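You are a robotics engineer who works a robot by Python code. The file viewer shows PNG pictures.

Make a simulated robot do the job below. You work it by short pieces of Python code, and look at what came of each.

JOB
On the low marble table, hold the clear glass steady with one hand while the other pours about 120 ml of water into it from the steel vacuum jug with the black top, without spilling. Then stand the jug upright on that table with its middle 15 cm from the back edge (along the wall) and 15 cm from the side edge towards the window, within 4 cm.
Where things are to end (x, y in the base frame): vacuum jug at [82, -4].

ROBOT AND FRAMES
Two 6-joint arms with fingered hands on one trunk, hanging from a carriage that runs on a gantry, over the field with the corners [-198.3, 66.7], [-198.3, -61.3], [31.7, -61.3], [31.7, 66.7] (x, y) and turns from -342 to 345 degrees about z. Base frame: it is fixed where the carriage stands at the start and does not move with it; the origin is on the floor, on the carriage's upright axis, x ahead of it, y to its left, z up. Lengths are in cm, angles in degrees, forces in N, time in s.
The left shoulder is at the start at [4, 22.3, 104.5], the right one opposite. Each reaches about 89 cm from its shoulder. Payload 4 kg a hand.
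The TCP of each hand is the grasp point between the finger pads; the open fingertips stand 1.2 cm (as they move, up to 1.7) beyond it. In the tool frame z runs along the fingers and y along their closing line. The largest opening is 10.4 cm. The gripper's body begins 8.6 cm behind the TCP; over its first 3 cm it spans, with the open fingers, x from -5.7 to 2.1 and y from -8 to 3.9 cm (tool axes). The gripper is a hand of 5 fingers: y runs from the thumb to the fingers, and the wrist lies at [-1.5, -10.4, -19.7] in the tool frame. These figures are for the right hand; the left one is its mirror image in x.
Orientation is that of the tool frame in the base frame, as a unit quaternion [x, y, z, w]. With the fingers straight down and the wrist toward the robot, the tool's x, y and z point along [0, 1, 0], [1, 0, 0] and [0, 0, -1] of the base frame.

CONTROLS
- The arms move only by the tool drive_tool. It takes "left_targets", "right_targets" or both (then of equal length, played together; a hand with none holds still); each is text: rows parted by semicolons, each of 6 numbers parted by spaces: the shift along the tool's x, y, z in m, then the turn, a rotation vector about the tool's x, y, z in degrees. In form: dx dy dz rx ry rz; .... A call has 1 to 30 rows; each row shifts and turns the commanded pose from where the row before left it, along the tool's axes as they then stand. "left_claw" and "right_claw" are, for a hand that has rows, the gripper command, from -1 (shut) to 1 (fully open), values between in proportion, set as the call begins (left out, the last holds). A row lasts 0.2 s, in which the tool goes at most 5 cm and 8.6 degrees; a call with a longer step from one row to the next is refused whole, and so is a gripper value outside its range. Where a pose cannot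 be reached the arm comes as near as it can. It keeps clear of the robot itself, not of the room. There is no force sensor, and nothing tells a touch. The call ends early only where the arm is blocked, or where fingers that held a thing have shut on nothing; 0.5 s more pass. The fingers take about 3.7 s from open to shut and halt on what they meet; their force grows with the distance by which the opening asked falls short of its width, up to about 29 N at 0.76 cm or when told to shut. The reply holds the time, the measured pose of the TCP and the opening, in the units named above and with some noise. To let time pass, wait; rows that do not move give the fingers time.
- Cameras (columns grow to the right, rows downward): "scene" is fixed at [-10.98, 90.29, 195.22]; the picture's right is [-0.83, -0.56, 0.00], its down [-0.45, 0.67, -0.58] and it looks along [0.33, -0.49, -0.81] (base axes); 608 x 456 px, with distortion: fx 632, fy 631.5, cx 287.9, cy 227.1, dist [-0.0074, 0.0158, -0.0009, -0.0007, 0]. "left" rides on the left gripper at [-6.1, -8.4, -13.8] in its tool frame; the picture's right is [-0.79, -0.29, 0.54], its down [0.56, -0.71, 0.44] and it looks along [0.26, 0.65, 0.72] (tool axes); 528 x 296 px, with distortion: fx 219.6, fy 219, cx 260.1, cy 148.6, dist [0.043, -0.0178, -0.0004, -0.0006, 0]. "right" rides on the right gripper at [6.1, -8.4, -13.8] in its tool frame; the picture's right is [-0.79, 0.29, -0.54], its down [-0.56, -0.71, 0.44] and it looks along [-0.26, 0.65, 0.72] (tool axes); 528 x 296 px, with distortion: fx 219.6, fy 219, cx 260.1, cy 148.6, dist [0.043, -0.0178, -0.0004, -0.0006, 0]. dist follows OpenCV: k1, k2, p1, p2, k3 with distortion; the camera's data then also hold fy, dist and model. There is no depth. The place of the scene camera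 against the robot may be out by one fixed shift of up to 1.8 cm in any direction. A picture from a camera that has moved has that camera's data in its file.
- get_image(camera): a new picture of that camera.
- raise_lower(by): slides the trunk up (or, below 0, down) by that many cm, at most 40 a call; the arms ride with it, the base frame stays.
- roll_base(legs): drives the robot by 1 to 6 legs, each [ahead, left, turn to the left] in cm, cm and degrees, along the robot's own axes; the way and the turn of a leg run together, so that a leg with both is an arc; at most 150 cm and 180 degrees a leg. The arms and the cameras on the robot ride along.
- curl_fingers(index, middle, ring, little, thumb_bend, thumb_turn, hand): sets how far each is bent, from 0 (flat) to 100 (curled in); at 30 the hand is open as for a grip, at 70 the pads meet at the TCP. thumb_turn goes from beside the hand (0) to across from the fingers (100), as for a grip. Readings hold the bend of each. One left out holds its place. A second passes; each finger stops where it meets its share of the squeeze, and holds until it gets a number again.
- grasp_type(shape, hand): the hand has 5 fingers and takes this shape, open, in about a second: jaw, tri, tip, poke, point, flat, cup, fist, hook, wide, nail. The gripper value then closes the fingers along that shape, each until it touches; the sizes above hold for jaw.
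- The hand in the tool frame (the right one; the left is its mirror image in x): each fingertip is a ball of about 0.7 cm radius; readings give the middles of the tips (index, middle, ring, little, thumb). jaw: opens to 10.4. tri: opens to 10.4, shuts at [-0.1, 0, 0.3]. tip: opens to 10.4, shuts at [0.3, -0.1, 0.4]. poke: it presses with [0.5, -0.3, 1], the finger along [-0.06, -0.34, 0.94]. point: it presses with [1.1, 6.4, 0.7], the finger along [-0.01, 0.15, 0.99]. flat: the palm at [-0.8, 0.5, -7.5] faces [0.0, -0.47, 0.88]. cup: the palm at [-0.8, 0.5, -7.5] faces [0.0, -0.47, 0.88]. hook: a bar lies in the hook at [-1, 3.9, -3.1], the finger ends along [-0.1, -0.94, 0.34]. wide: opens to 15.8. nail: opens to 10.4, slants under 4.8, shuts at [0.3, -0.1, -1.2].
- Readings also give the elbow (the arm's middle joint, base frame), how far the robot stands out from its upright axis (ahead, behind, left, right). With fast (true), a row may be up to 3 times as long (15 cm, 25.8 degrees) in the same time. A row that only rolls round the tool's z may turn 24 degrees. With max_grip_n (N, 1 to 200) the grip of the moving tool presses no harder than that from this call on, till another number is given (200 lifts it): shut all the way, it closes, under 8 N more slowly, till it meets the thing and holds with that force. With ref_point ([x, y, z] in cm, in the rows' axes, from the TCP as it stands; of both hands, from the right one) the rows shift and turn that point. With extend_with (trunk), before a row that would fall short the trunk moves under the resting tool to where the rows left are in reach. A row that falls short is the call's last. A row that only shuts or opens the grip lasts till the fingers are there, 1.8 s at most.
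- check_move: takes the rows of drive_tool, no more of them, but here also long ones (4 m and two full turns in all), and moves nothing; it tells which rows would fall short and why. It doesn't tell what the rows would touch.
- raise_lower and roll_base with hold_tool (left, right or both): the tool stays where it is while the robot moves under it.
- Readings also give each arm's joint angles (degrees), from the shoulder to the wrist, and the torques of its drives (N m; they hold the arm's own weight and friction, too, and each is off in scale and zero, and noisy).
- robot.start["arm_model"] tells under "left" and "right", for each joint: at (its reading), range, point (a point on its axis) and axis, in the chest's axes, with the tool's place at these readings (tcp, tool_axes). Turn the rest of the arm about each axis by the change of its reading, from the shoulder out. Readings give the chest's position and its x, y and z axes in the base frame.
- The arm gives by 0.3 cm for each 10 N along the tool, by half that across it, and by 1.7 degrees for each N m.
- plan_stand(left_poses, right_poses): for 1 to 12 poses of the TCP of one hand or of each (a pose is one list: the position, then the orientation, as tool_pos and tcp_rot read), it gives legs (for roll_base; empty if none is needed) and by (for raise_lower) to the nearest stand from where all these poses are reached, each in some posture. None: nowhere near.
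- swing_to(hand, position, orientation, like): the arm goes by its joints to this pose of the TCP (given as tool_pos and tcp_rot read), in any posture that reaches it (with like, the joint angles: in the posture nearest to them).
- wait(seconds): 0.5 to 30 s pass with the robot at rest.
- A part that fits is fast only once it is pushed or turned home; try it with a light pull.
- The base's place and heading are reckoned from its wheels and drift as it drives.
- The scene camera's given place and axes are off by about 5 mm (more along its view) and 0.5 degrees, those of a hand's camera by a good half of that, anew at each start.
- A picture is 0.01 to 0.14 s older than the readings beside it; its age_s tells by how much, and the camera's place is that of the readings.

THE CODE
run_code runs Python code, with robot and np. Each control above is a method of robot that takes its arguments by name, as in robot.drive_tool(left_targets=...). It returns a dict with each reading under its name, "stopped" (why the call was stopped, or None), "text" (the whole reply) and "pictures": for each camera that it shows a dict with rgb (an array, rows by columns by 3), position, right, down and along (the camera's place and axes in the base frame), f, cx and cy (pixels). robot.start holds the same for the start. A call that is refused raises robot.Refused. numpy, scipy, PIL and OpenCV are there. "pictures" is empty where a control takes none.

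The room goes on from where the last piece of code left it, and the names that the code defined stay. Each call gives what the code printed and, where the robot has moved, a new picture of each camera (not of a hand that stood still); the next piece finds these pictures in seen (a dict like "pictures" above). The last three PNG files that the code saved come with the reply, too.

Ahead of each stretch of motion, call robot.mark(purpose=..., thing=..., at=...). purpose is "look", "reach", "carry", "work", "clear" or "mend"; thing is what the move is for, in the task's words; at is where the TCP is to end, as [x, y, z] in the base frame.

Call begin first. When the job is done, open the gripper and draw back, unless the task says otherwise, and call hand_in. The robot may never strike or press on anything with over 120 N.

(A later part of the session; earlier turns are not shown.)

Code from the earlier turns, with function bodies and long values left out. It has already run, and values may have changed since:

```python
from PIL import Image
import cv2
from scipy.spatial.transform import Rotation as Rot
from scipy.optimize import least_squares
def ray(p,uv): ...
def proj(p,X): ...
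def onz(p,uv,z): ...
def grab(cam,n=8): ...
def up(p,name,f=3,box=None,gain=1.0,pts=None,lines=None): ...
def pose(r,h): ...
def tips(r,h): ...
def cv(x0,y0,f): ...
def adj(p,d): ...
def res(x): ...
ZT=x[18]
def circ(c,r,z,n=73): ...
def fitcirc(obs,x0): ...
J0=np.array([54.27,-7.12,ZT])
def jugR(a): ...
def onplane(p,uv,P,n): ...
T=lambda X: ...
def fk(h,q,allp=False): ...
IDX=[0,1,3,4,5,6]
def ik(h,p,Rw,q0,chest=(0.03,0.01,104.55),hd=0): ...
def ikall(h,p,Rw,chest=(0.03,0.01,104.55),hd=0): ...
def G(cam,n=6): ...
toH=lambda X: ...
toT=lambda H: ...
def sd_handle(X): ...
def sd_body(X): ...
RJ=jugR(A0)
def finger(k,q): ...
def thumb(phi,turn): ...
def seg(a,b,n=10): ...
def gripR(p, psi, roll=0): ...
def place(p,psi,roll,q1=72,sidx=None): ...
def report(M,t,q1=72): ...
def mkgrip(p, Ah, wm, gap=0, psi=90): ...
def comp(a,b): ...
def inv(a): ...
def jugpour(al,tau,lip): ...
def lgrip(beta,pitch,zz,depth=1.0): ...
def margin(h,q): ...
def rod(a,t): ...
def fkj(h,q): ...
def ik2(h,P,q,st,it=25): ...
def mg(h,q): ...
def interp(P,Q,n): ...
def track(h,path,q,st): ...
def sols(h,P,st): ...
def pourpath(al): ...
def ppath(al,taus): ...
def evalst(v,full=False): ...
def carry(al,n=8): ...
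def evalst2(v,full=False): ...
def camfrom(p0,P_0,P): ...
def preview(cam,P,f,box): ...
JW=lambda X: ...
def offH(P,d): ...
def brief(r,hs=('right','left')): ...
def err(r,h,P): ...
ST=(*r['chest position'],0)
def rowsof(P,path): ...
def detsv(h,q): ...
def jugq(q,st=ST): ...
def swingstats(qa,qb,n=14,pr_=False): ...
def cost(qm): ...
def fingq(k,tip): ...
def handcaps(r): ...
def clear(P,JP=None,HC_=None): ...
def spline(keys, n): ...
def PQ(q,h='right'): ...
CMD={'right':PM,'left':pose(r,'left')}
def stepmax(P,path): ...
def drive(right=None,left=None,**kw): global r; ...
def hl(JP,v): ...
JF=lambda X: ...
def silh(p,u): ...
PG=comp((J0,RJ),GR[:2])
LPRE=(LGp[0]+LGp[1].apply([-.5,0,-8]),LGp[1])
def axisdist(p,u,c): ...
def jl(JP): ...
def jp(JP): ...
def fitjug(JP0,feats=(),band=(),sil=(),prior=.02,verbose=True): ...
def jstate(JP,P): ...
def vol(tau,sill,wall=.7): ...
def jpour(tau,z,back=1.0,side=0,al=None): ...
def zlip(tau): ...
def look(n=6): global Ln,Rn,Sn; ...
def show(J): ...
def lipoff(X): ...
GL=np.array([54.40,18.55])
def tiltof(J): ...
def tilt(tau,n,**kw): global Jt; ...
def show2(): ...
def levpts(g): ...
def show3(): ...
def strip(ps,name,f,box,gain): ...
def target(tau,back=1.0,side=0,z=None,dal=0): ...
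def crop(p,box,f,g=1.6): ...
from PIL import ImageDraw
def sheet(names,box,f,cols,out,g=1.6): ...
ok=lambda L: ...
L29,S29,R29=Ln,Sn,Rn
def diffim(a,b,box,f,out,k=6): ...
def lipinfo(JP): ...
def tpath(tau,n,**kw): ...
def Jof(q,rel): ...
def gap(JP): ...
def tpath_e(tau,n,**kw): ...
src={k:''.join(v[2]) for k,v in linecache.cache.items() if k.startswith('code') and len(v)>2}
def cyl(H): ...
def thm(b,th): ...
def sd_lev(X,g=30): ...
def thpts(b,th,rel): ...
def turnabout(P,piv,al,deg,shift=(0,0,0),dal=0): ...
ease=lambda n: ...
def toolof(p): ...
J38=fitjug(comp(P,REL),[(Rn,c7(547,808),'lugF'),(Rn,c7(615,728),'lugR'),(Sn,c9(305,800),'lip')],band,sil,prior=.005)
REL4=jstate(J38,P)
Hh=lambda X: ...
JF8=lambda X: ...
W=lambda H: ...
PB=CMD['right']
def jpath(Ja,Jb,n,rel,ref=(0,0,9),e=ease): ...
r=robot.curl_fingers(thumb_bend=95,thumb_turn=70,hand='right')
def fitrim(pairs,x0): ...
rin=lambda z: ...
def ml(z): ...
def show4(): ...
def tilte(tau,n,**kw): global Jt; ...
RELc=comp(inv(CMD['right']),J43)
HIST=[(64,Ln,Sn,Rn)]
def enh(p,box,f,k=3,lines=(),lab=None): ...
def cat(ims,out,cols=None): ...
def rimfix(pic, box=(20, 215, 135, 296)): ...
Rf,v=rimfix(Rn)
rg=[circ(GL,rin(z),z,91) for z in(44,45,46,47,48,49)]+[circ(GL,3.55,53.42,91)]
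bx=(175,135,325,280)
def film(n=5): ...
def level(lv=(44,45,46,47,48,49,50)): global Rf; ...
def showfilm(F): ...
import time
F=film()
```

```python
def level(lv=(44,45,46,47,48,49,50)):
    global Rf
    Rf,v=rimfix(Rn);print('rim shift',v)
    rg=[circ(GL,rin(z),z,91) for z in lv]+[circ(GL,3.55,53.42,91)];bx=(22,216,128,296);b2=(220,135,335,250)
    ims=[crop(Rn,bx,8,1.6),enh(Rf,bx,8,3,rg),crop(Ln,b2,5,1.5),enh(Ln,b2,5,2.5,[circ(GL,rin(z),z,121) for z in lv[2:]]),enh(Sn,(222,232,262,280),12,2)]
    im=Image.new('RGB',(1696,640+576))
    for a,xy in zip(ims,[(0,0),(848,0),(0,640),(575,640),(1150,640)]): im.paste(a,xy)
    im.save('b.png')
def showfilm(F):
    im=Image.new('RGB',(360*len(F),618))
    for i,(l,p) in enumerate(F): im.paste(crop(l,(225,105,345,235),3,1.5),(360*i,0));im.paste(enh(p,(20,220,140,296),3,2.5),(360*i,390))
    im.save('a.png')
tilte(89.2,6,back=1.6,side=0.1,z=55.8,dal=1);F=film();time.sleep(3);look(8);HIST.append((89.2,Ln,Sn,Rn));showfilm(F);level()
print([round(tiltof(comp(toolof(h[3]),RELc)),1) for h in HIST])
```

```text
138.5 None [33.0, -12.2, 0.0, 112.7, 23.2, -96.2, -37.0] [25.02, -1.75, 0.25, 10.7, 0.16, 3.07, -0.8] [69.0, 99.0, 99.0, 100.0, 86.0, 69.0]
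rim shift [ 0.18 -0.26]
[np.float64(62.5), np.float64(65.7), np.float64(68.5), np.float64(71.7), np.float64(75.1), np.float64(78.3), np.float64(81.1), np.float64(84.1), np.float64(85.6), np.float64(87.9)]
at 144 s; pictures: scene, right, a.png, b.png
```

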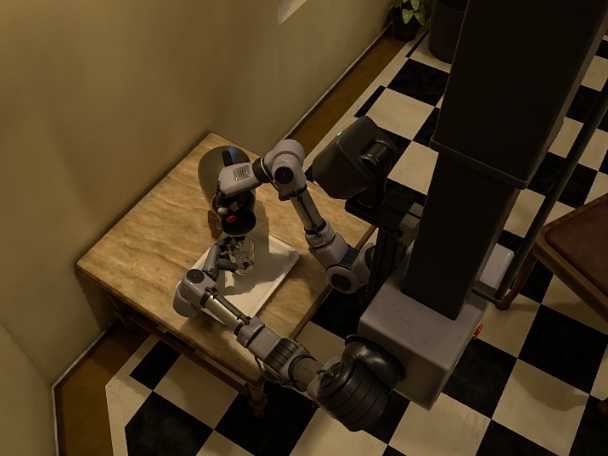

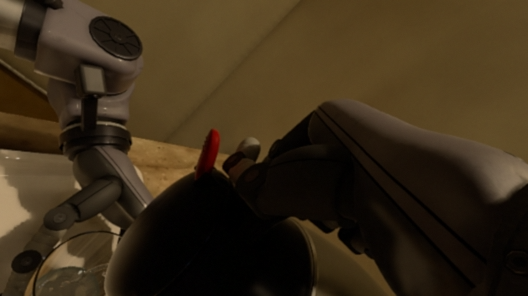

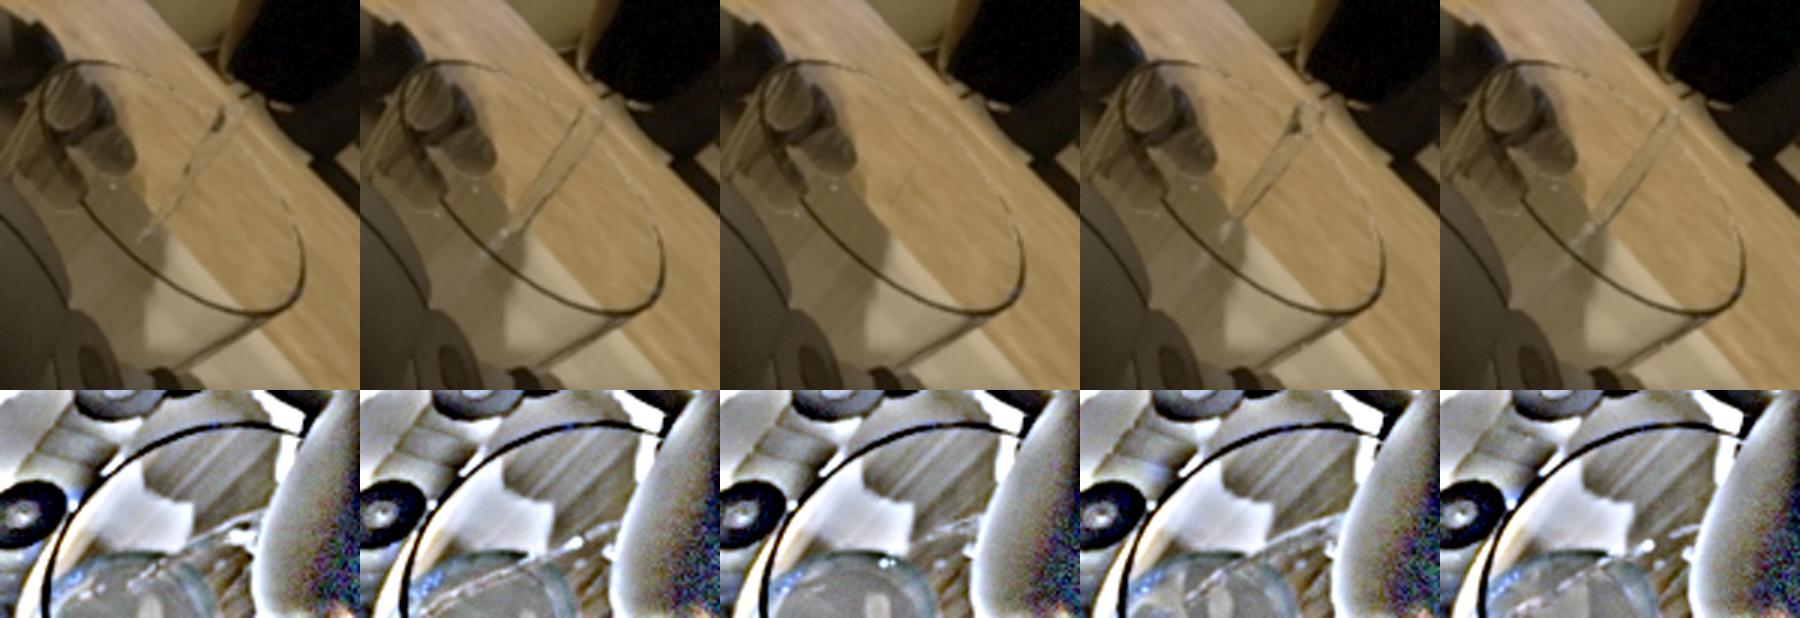

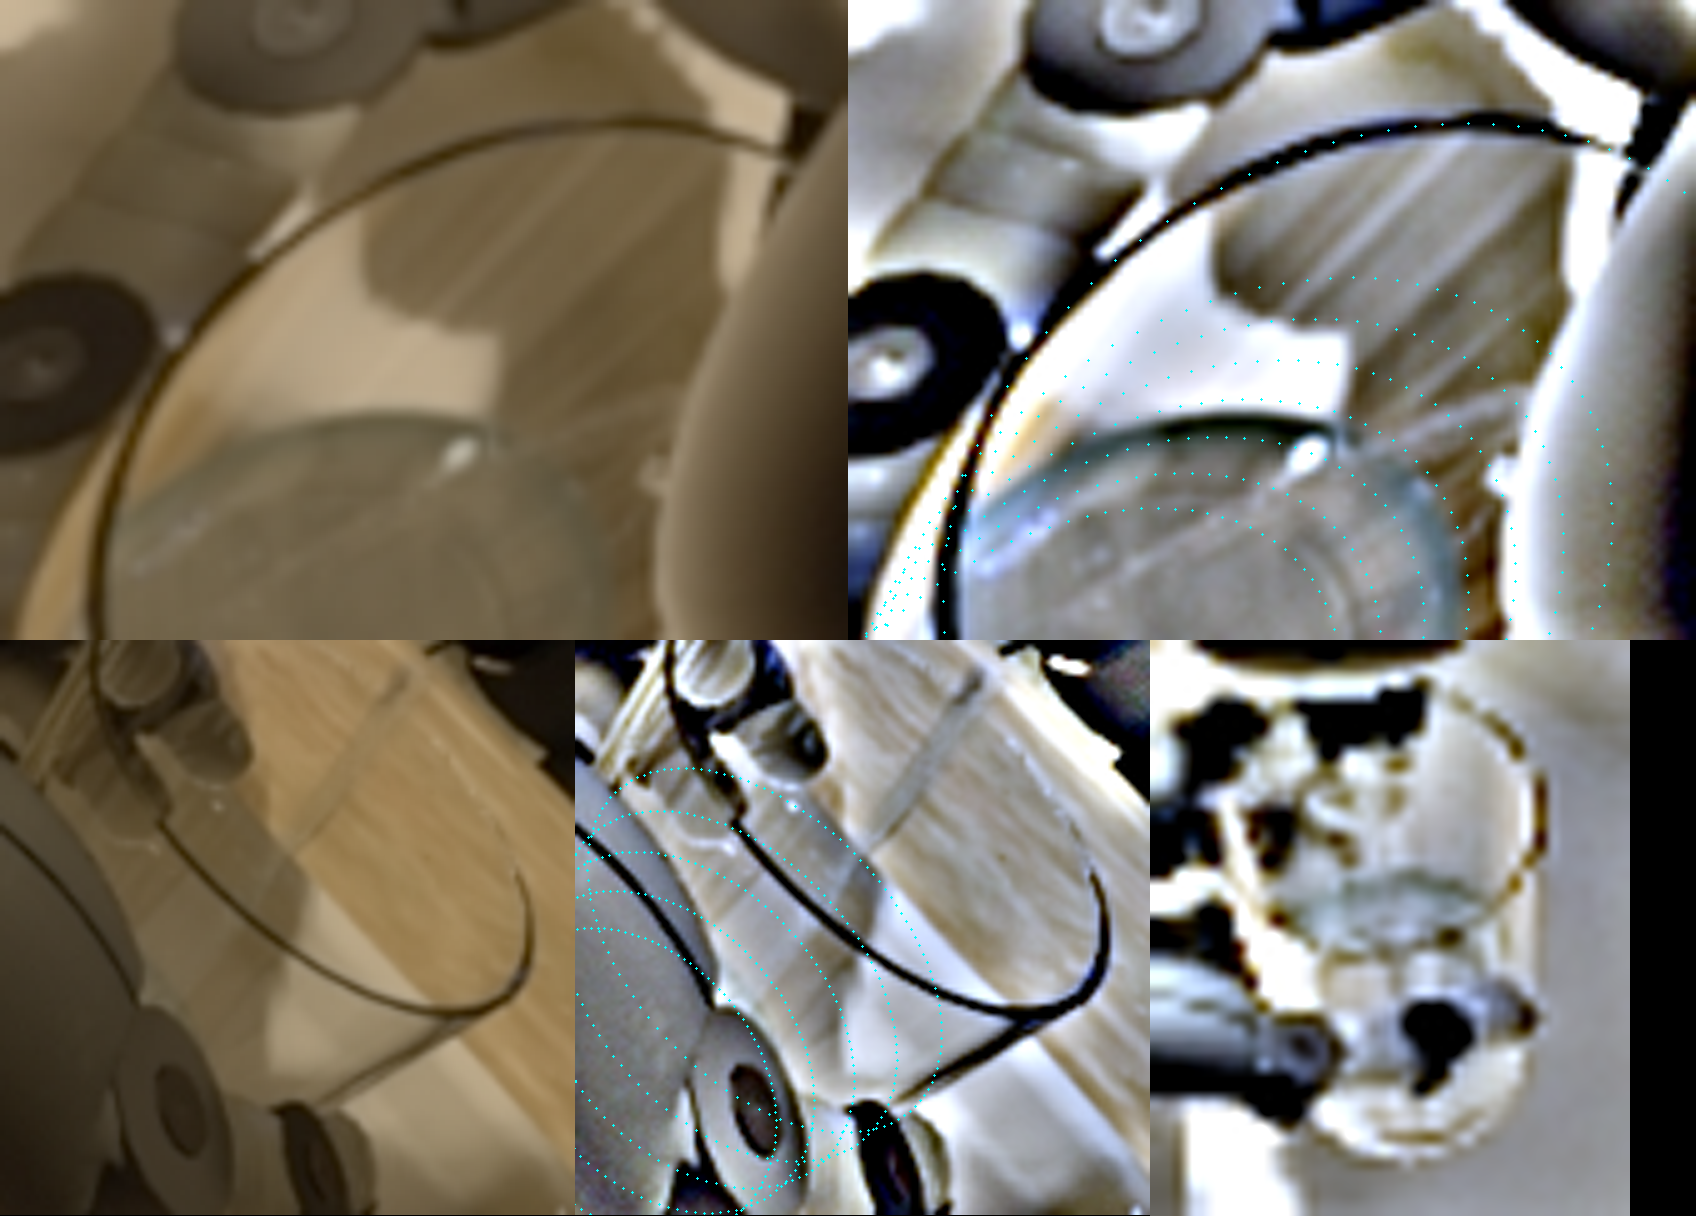

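```python
from scipy.ndimage import map_coordinates
def readlevel(pic,v=None,verbose=False):
    if v is None: pf,v=rimfix(pic)
    else: pf=dict(pic,position=pic['position']+np.r_[v,0])
    a=cv2.GaussianBlur(pic['rgb'].astype(np.float32),(0,0),.7);c=np.log((a[...,1]+a[...,2]*.5+3)/(a[...,0]*1.5+3))
    far=np.arctan2(*(GL-pic['position'][:2])[::-1]);an=far+np.radians(np.arange(-75,76,3.));zs=np.arange(44.2,51,.05)
    U=np.array([proj(pf,np.c_[GL[0]+rin(z)*np.cos(an),GL[1]+rin(z)*np.sin(an),z+0*an]) for z in zs])
    m=((U[...,0]<100)&(U[...,1]<294)&(U[...,0]>48));V=map_coordinates(c,[U[...,1],U[...,0]],order=1)
    d=(V[:-10]-V[10:]);w=m[:-10]&m[10:];s_=(d*w).sum(1)/np.maximum(w.sum(1),1);i=np.argmax(s_)
    return zs[i+5].round(2),s_[i].round(3)
t0=time.time()
print([readlevel(h[3]) for h in HIST[-3:]],time.time()-t0)
t0=time.time();print([readlevel(p_,[.18,-.26]) for _,p_ in F],time.time()-t0)
```

```text
[(np.float64(48.85), np.float64(0.037)), (np.float64(45.25), np.float64(0.065)), (np.float64(46.9), np.float64(0.07))] 0.4156002998352051
[(np.float64(45.55), np.float64(0.057)), (np.float64(45.65), np.float64(0.058)), (np.float64(45.7), np.float64(0.066)), (np.float64(45.7), np.float64(0.061)), (np.float64(45.75), np.float64(0.059))] 0.07080340385437012
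at 144 s; pictures: none, as the robot has not moved
```

```python
z,s_=readlevel(G('right',1));print('start',z,s_)
if z-.15<48.2: tilte(89.2+float(np.clip((122-ml(z-.15))/26,.4,1.9)),5,back=1.6,side=0.15,z=55.8,dal=1)
ZS=[];PICS=[];done=False
for i in range(36):
    p_=G('right',1)
    if i%6==0: _,v_=rimfix(p_)
    z,s_=readlevel(p_,v_);ZS.append(float(z)-.15);PICS.append(p_)
    if len(ZS)>=2 and min(ZS[-2:])>=48.55: done=True;break
    time.sleep(.08)
print(np.round(ZS,2),done)
if done: tilte(79,5,back=1.4,side=0.15,z=55.9,dal=-3)
look(2);look(4);HIST.append((0,Ln,Sn,Rn));level();print(readlevel(Rn))
```

```text
start 47.3 0.065
146.2 None [32.6, -13.5, 0.0, 113.2, 21.8, -96.5, -39.4] [24.5, -2.55, 0.11, 9.87, 0.31, 2.95, -0.88] [70.0, 99.0, 99.0, 100.0, 87.0, 69.0]
[47.85 48.05 48.1  48.15 48.3  48.2  48.3  48.3  48.35 48.4  48.45 48.45
 48.5  48.55 48.65] True
150.5 None [35.1, -4.8, 0.0, 107.8, 33.1, -94.3, -25.8] [24.77, -0.95, -0.24, 10.67, 0.02, 2.94, -0.67] [69.0, 99.0, 99.0, 100.0, 87.0, 70.0]
rim shift [ 0.07 -0.12]
(np.float64(49.15), np.float64(0.037))
at 150 s; pictures: scene, right, b.png
```

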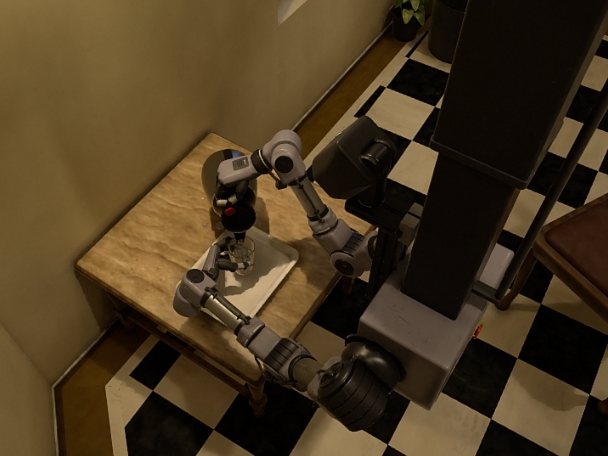

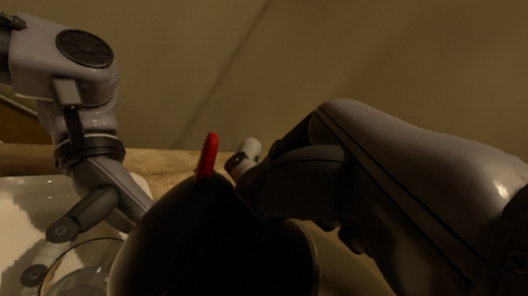

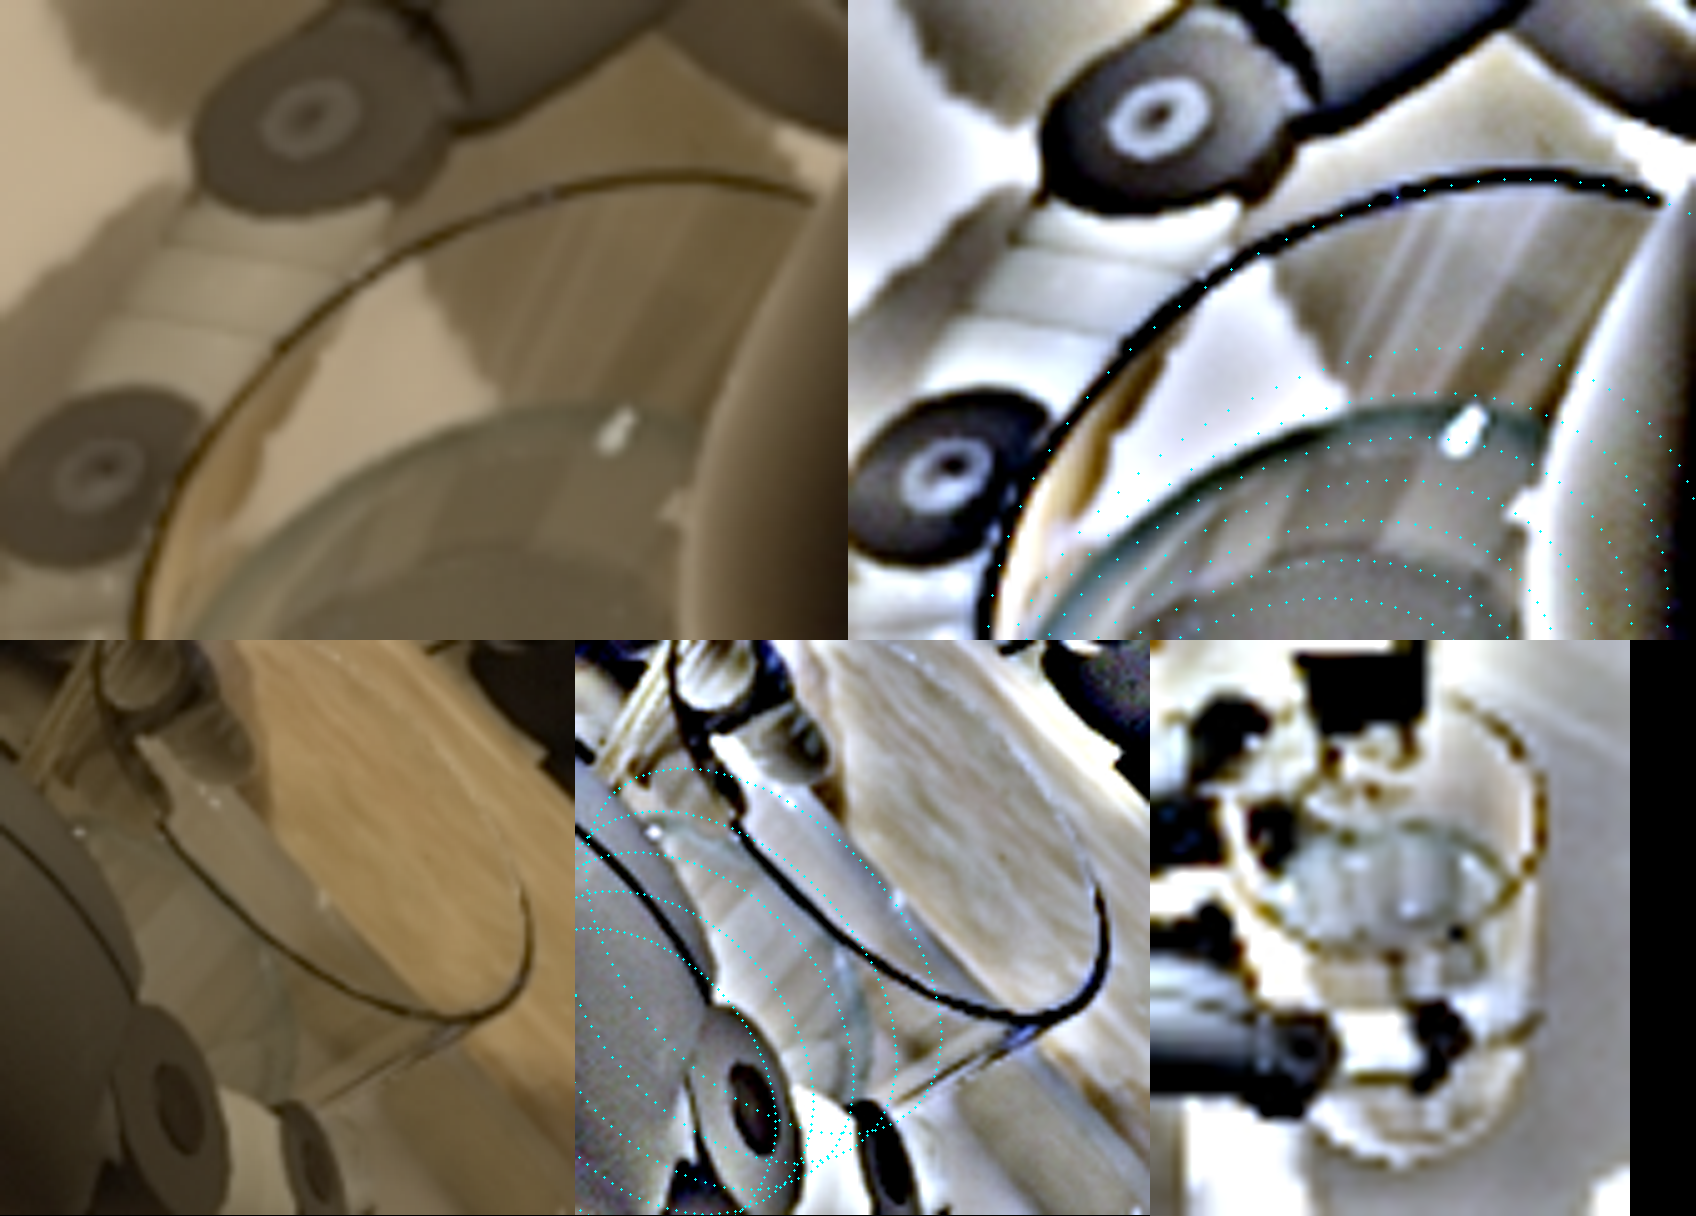

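```python
look(12);L45,S45,R45=Ln,Sn,Rn
up(Ln,'a.png',10,(220,120,335,250),1.4)
up(Rn,'b.png',12,(25,228,130,296),1.6)
up(Sn,'c.png',12,(205,215,305,300),1.3)
```

```text
at 150 s; pictures: a.png, b.png, c.png
```

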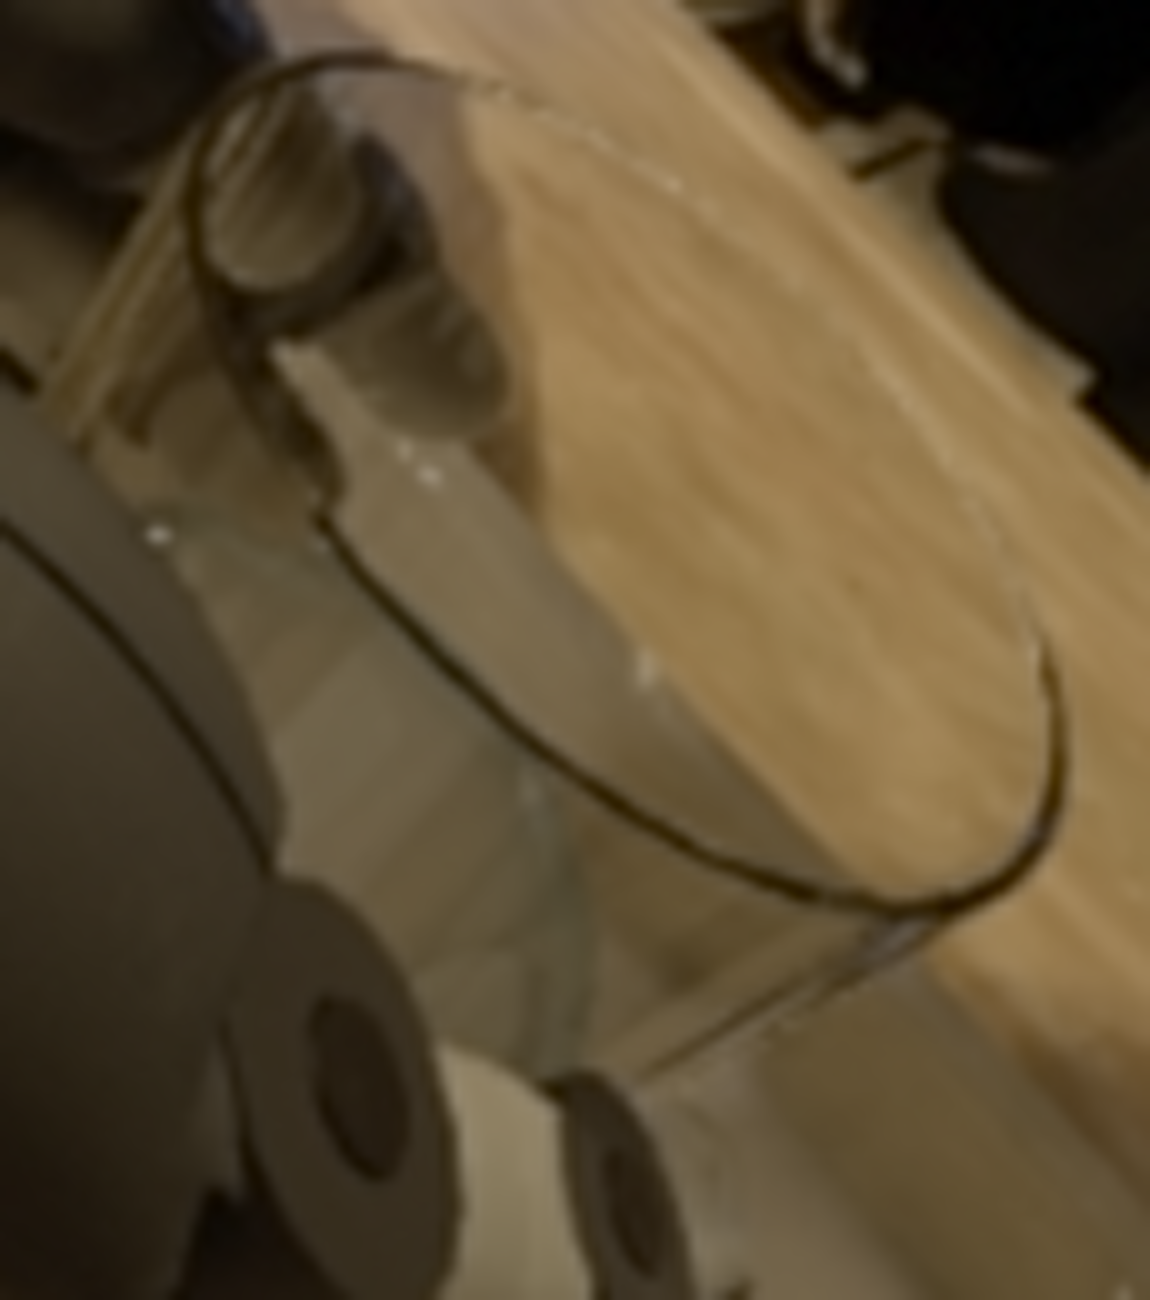

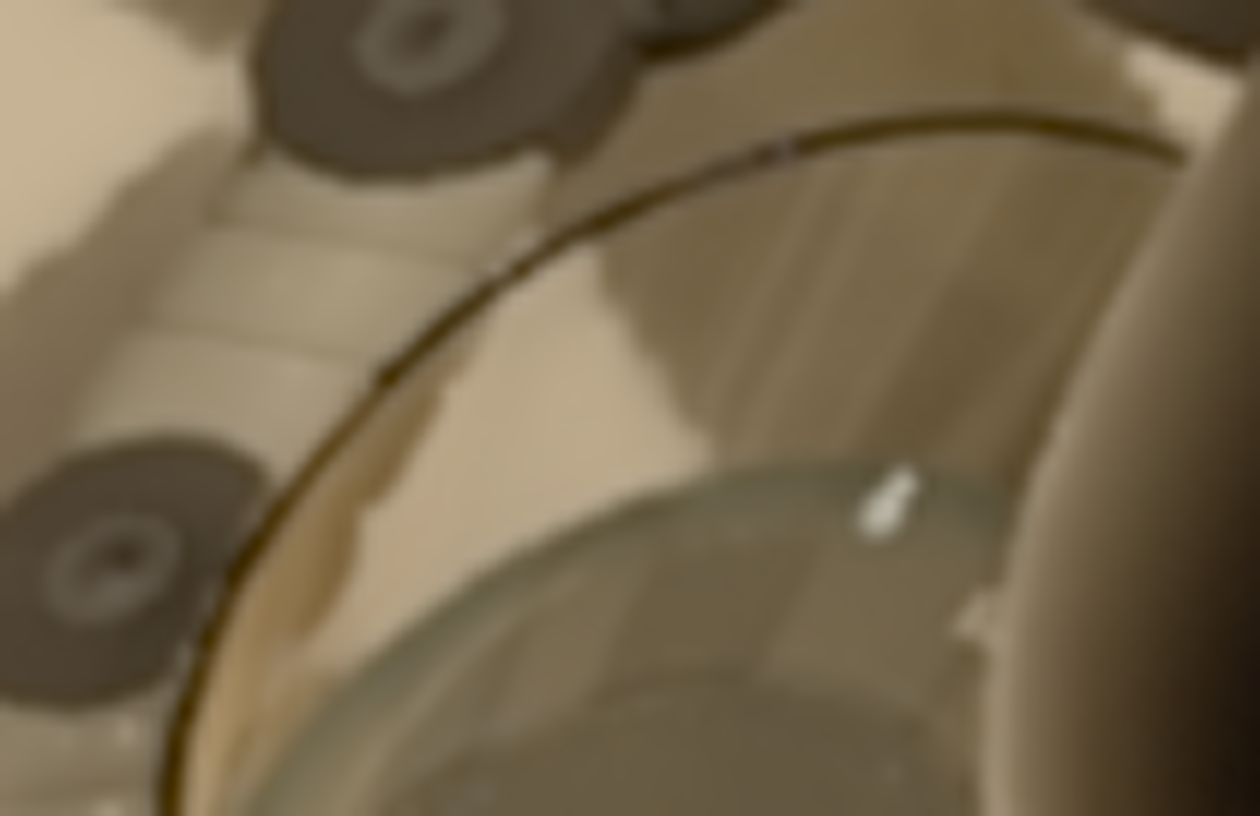

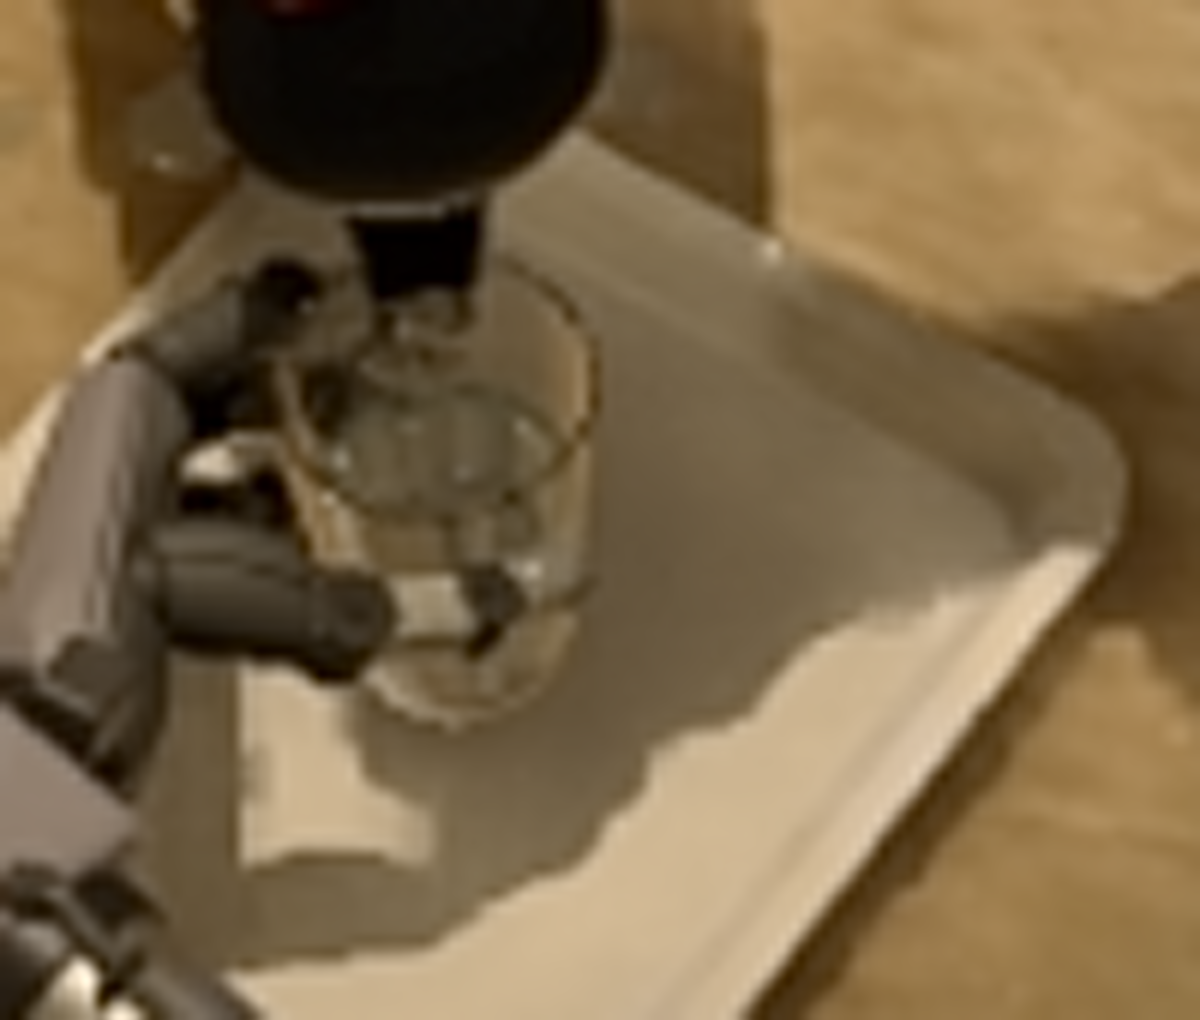

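```python
cA=cv(220,120,10);cB=cv(25,228,12);cC=cv(205,215,12)
sets={'left':(Ln,cA,[(195,220),(230,105),(340,60),(480,88),(675,185),(900,390),(1035,630),(1060,780),(1020,868),(910,908),(780,888),(620,805),(450,670),(325,520)],[(140,505),(230,513),(310,545),(555,795),(585,890),(595,980),(585,1060)]),
'right':(Rn,cB,[(172,790),(195,675),(250,545),(385,378),(560,240),(740,162),(970,121),(1170,155)],[(245,805),(330,690),(450,590),(600,508),(740,468),(850,461),(980,482)]),
'scene':(Sn,cC,[(520,275),(572,315),(597,375),(578,445),(520,498),(430,518),(350,495),(300,450)],[(345,425),(400,392),(460,387),(520,405),(555,440)])}
for k,(pic,cf,rm,wl) in sets.items():
    Xr=np.array([onz(pic,cf(*u),53.42)[:2] for u in rm]);so=least_squares(lambda v:np.r_[np.hypot(*(Xr-v[:2]).T)-v[2],(0 if k=='left' else 3)*(v[2]-3.56)],[*GL,3.55]);C=so.x[:2]
    zs=np.arange(52,45,-.02);out=[]
    for u in wl:
        o,d=ray(pic,cf(*u));X=o+d*((zs-o[2])/d[2])[:,None];e=np.hypot(*(X[:,:2]-C).T)-rin(zs);i=np.where((e[:-1]<0)&(e[1:]>=0))[0]
        out.append(zs[i[-1]] if len(i) else np.nan)
    print(k,'rim',so.x.round(2),'level',np.round(out,2),'ml',round(ml(np.nanmean(out))))
# bottom edge seen through the water
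pf,_=rimfix(Rn)
for u in[(420,775),(600,693),(720,678),(850,695),(950,750)]:
    o,d=ray(pf,cB(*u));X=o+d*(48.7-o[2])/d[2];h=d[:2]/1.33;d2=np.r_[h,-np.sqrt(1-h@h)]
    print([round(float(np.hypot(*((X+d2*(z-48.7)/d2[2])[:2]-GL))),2) for z in(43.5,44,44.5)],end=' ')
```

```text
left rim [54.57 18.78  3.61] level [48.76 48.86 48.88 48.88 48.82 48.76 48.76] ml 120
right rim [54.32 18.69  3.56] level [48.58 48.76 48.74 48.76 48.76 48.76 48.8 ] ml 118
scene rim [54.29 18.73  3.54] level [49.2  49.08 48.86 48.66 48.24] ml 120
[2.83, 2.74, 2.67] [2.86, 2.74, 2.63] [2.85, 2.72, 2.58] [2.89, 2.75, 2.61] [2.96, 2.82, 2.68]
at 150 s; pictures: none, as the robot has not moved
```

```python
print(src['code38'][:1500])
REL4c=comp(inv(PB),J38);RELg=comp(inv(PG),(J0,RJ));print(J0,ZT)
d=comp(inv(RELg),REL4);print('REL4 vs grasp',d[0].round(2),np.degrees(d[1].as_rotvec()).round(1))
TG=np.array([81.8,-3.4,ZT])
for hd in(50,60,70,80,90,100):
    JE=(TG,jugR(hd));PE=comp(JE,inv(REL4c));PU=(PE[0]+[0,0,3],PE[1]);PX=offH(comp(JE,inv(RELg)),[-2,2.8,-8.5])
    row=[]
    for P_ in(PU,PE,PX):
        q,e,sv=ik2('right',P_,[50,10,50,70,-50,20],ST,60);row.append((q.round(0).tolist(),round(e,2),round(sv,1)))
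    print(hd,PE[0].round(1),row)
```

```text
[54.27 -7.12 42.79] 42.791203552377304
REL4 vs grasp [-3.88  0.18 -0.87] [ 0.9 10.8 -6.5]
50 [82.4 -8.5 64. ] [([45.0, 9.0, 47.0, -18.0, -2.0, 110.0], np.float64(0.06), np.float64(0.0)), ([45.0, 9.0, 43.0, -7.0, 2.0, 99.0], np.float64(0.75), np.float64(0.6)), ([38.0, 17.0, 52.0, -27.0, -9.0, 117.0], np.float64(0.01), np.float64(1.0))]
60 [83.3 -8.3 64. ] [([48.0, 15.0, 52.0, 57.0, -16.0, 39.0], np.float64(0.0), np.float64(2.2)), ([49.0, 16.0, 47.0, 74.0, -15.0, 23.0], np.float64(0.01), np.float64(1.6)), ([45.0, 20.0, 50.0, 43.0, -15.0, 48.0], np.float64(0.01), np.float64(2.4))]
70 [84.1 -8.  64. ] [([65.0, 21.0, 22.0, 102.0, -31.0, -8.0], np.float64(0.07), np.float64(0.0)), ([57.0, 20.0, 33.0, 102.0, -27.0, -5.0], np.float64(2.22), np.float64(1.7)), ([54.0, 24.0, 39.0, 83.0, -23.0, 9.0], np.float64(2.1), np.float64(0.5))]
80 [84.9 -7.5 64. ] [([75.0, 22.0, 4.0, 110.0, -45.0, -21.0], np.float64(3.84), np.float64(1.0)), ([73.0, 22.0, 2.0, 115.0, -45.0, -27.0], np.float64(4.77), np.float64(0.7)), ([76.0, 26.0, 0.0, 108.0, -38.0, -29.0], np.float64(6.12), np.float64(0.4))]
90 [85.5 -6.9 64. ] [([78.0, 21.0, 0.0, 106.0, -55.0, -19.0], np.float64(7.63), np.float64(0.5)), ([75.0, 21.0, -0.0, 109.0, -56.0, -23.0], np.float64(8.64), np.float64(0.5)), ([77.0, 24.0, 0.0, 102.0, -49.0, -25.0], np.float64(11.53), np.float64(0.5))]
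100 [86.1 -6.2 64. ] [([79.0, 21.0, 0.0, 102.0, -67.0, -16.0], np.float64(12.45), np.float64(0.5)), ([76.0, 21.0, 0.0, 104.0, -67.0, -19.0], np.float64(13.44), np.float64(0.5)), ([78.0, 23.0, -0.0, 97.0, -61.0, -22.0], np.float64(17.61), np.float64(0.5))]
at 150 s; pictures: none, as the robot has not moved
```

```python
P0_=CMD['right']
K1=comp(jpour(52,61.5,back=4.0,side=-.5,al=126),inv(RELc))
J2_=(np.array([74.5,-2.2,49.6]),jugR(97)*Rot.from_euler('y',22,degrees=True));K2=comp(J2_,inv(REL4c))
JH=(TG+[-.2,0,2.6],jugR(62));K3=comp(JH,inv(REL4c))
pr_=spline([P0_,K1,K2,K3],26)
m,sv,qs=track('right',pr_,np.array(r['right_joint angles'])[IDX],ST);print(m,sv,stepmax(P0_,pr_));print(np.array(qs[::3]+[qs[-1]]).round(0))
PL=CMD['left'];lo=PL[0]+PL[1].apply([[-1.1,5.8,.3],[1,5.9,.4],[3.1,5.9,0],[5.5,5.5,-1.8],[-1.1,6.5,-2.5],[-1.1,5.5,-5]])
for P_ in pr_[:16:2]+pr_[16::3]: print(gap(comp(P_,RELc)),'|',gap(comp(P_,REL4c)),'| open left fingers',(sd_body(comp(P_,RELc)[1].inv().apply(lo-comp(P_,RELc)[0])).min()-.9).round(1))
LEND=(LPRE[0]+PL[1].apply([0,0,-3.5])+[0,0,4],LPRE[1]);print(LPRE[0],LEND[0])
pl_=[PL]*11+spline([PL,LPRE,LEND],15)
print(robot.check_move(right_targets=rowsof(P0_,pr_),left_targets=rowsof(PL,pl_))['text'])
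print(track('left',pl_,np.array(r['left_joint angles'])[IDX],ST)[2][-1].round(0))
```

```text
19.42442380466276 2.170059895604524 (np.float64(2.03), np.float64(6.12))
[[ 36.  -4. 107.  35. -95. -25.]
 [ 40.   3. 102.  44. -94. -15.]
 [ 44.  10.  93.  53. -90.  -4.]
 [ 47.  15.  82.  61. -81.   3.]
 [ 52.  16.  68.  66. -69.   9.]
 [ 54.  17.  59.  69. -57.  15.]
 [ 52.  18.  56.  70. -44.  21.]
 [ 50.  17.  54.  69. -30.  26.]
 [ 49.  17.  51.  67. -20.  30.]
 [ 49.  16.  50.  67. -18.  31.]]
rim gap 5.1 lowest z 51.7 | rim gap 5.6 lowest z 53.9 | open left fingers 4.9
rim gap 5.9 lowest z 50.7 | rim gap 6.5 lowest z 52.8 | open left fingers 5.5
rim gap 7.0 lowest z 49.7 | rim gap 8.0 lowest z 51.3 | open left fingers 6.4
rim gap 8.2 lowest z 48.7 | rim gap 9.6 lowest z 49.9 | open left fingers 7.3
rim gap 9.6 lowest z 47.9 | rim gap 11.0 lowest z 48.6 | open left fingers 8.2
rim gap 11.2 lowest z 47.5 | rim gap 12.5 lowest z 47.5 | open left fingers 9.1
rim gap 12.8 lowest z 47.6 | rim gap 14.2 lowest z 47.0 | open left fingers 10.1
rim gap 14.4 lowest z 48.2 | rim gap 15.4 lowest z 47.0 | open left fingers 11.3
rim gap 16.0 lowest z 48.8 | rim gap 16.6 lowest z 47.1 | open left fingers 12.6
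rim gap 19.1 lowest z 48.7 | rim gap 19.1 lowest z 46.7 | open left fingers 15.4
rim gap 22.3 lowest z 47.3 | rim gap 21.9 lowest z 45.9 | open left fingers 18.6
rim gap 24.5 lowest z 46.2 | rim gap 23.8 lowest z 45.4 | open left fingers 20.8
[57.9  24.22 52.82] [59.65 27.02 57.96]
every row is in reach
left fingertips at the last pose, as now bent (base frame): [[62.2, 24.7, 58.8], [62.5, 25.2, 57.0], [63.1, 26.0, 55.4], [63.5, 27.9, 53.9], [56.3, 28.8, 58.0]]
right fingertips at the last pose, as now bent (base frame): [[83.6, -9.4, 66.3], [77.9, -11.9, 64.9], [77.5, -12.4, 63.4], [75.9, -12.1, 62.1], [82.4, -12.0, 68.8]]
[ 41.  -4.  65.  70. -86.   6.]
at 150 s; pictures: scene
```

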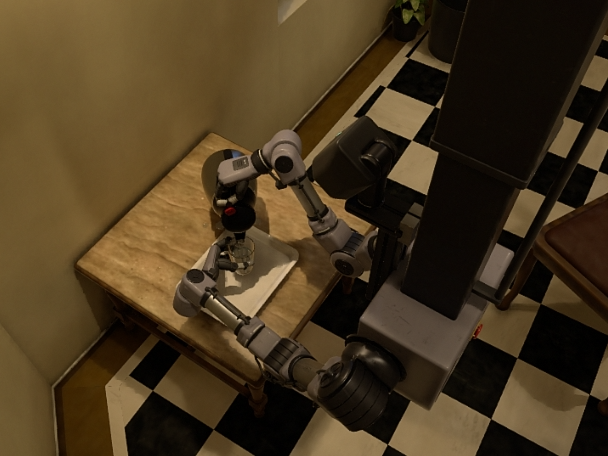

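```python
robot.mark(purpose='carry',thing='vacuum jug',at=[float(x) for x in K3[0]-[0,0,2.6]])
drive(right=pr_,left=[PL]*26,left_claw=1);print(r['text'])
look(2);look(6);L46,S46,R46=Ln,Sn,Rn
Jp=comp(CMD['right'],REL4c)
up(Ln,'a.png',7,(150,0,370,140),2.0,lines=jl(Jp))
up(Rn,'b.png',5,(50,100,350,296),2.6)
up(Sn,'c.png',10,(165,95,285,210),1.8,lines=jl(Jp)[:1])
```

```text
t: 157.2
left_tool_pos: [53.98, 18.02, 49.96]
left_tcp_rot: [0.711, 0.395, -0.508, 0.283]
left_gripper_width: 9.61
left_shape: jaw
left_bend: [31.0, 30.0, 30.0, 31.0, 35.0, 98.0]
left_fingertips: [[-1.06, 5.76, 0.31], [0.98, 5.89, 0.33], [3.13, 5.91, -0.01], [5.41, 5.32, -1.7], [-0.02, -5.93, 0.06]]
left_joint angles: [30.7, -14.3, 0.0, 66.0, 61.0, -79.9, -1.4]
left_joint torques: [15.57, -5.2, -1.38, 7.04, 0.8, 0.19, -0.08]
left_elbow: [23.54, 41.83, 59.88]
right_tool_pos: [82.61, -9.05, 65.77]
right_tcp_rot: [0.676, 0.263, 0.652, -0.219]
right_gripper_width: 2.47
right_shape: fingers
right_bend: [70.0, 98.0, 100.0, 100.0, 93.0, 71.0]
right_fingertips: [[0.54, 0.78, 0.38], [-1.0, -1.14, -5.35], [-2.55, -0.98, -6.33], [-4.05, -2.23, -7.0], [2.64, 2.12, -2.7]]
right_joint angles: [48.1, 16.2, 0.0, 51.0, 62.6, -17.1, 35.5]
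right_joint torques: [31.7, 6.64, 0.2, 14.11, 0.53, 2.49, 0.86]
right_elbow: [30.46, -3.9, 67.0]
left joints allow a turn about the tool's z of: [30.0, 0.0]
right joints allow a turn about the tool's z of: [0.0, 0.0]
trunk travel left (down, up): [-4.3, 75.7]
robot x, y, heading: [0.07, 28.28, -0.1]
stands out: [84.5, 9.4, 29.1, 46.9]
chest position: [-0.11, 28.12, 86.95]
chest axes: [[1.0, -0.0015, -0.001], [0.0015, 1.0, 0.0004], [0.001, -0.0004, 1.0]]
at 159 s; pictures: scene, right, left, a.png, b.png, c.png
```

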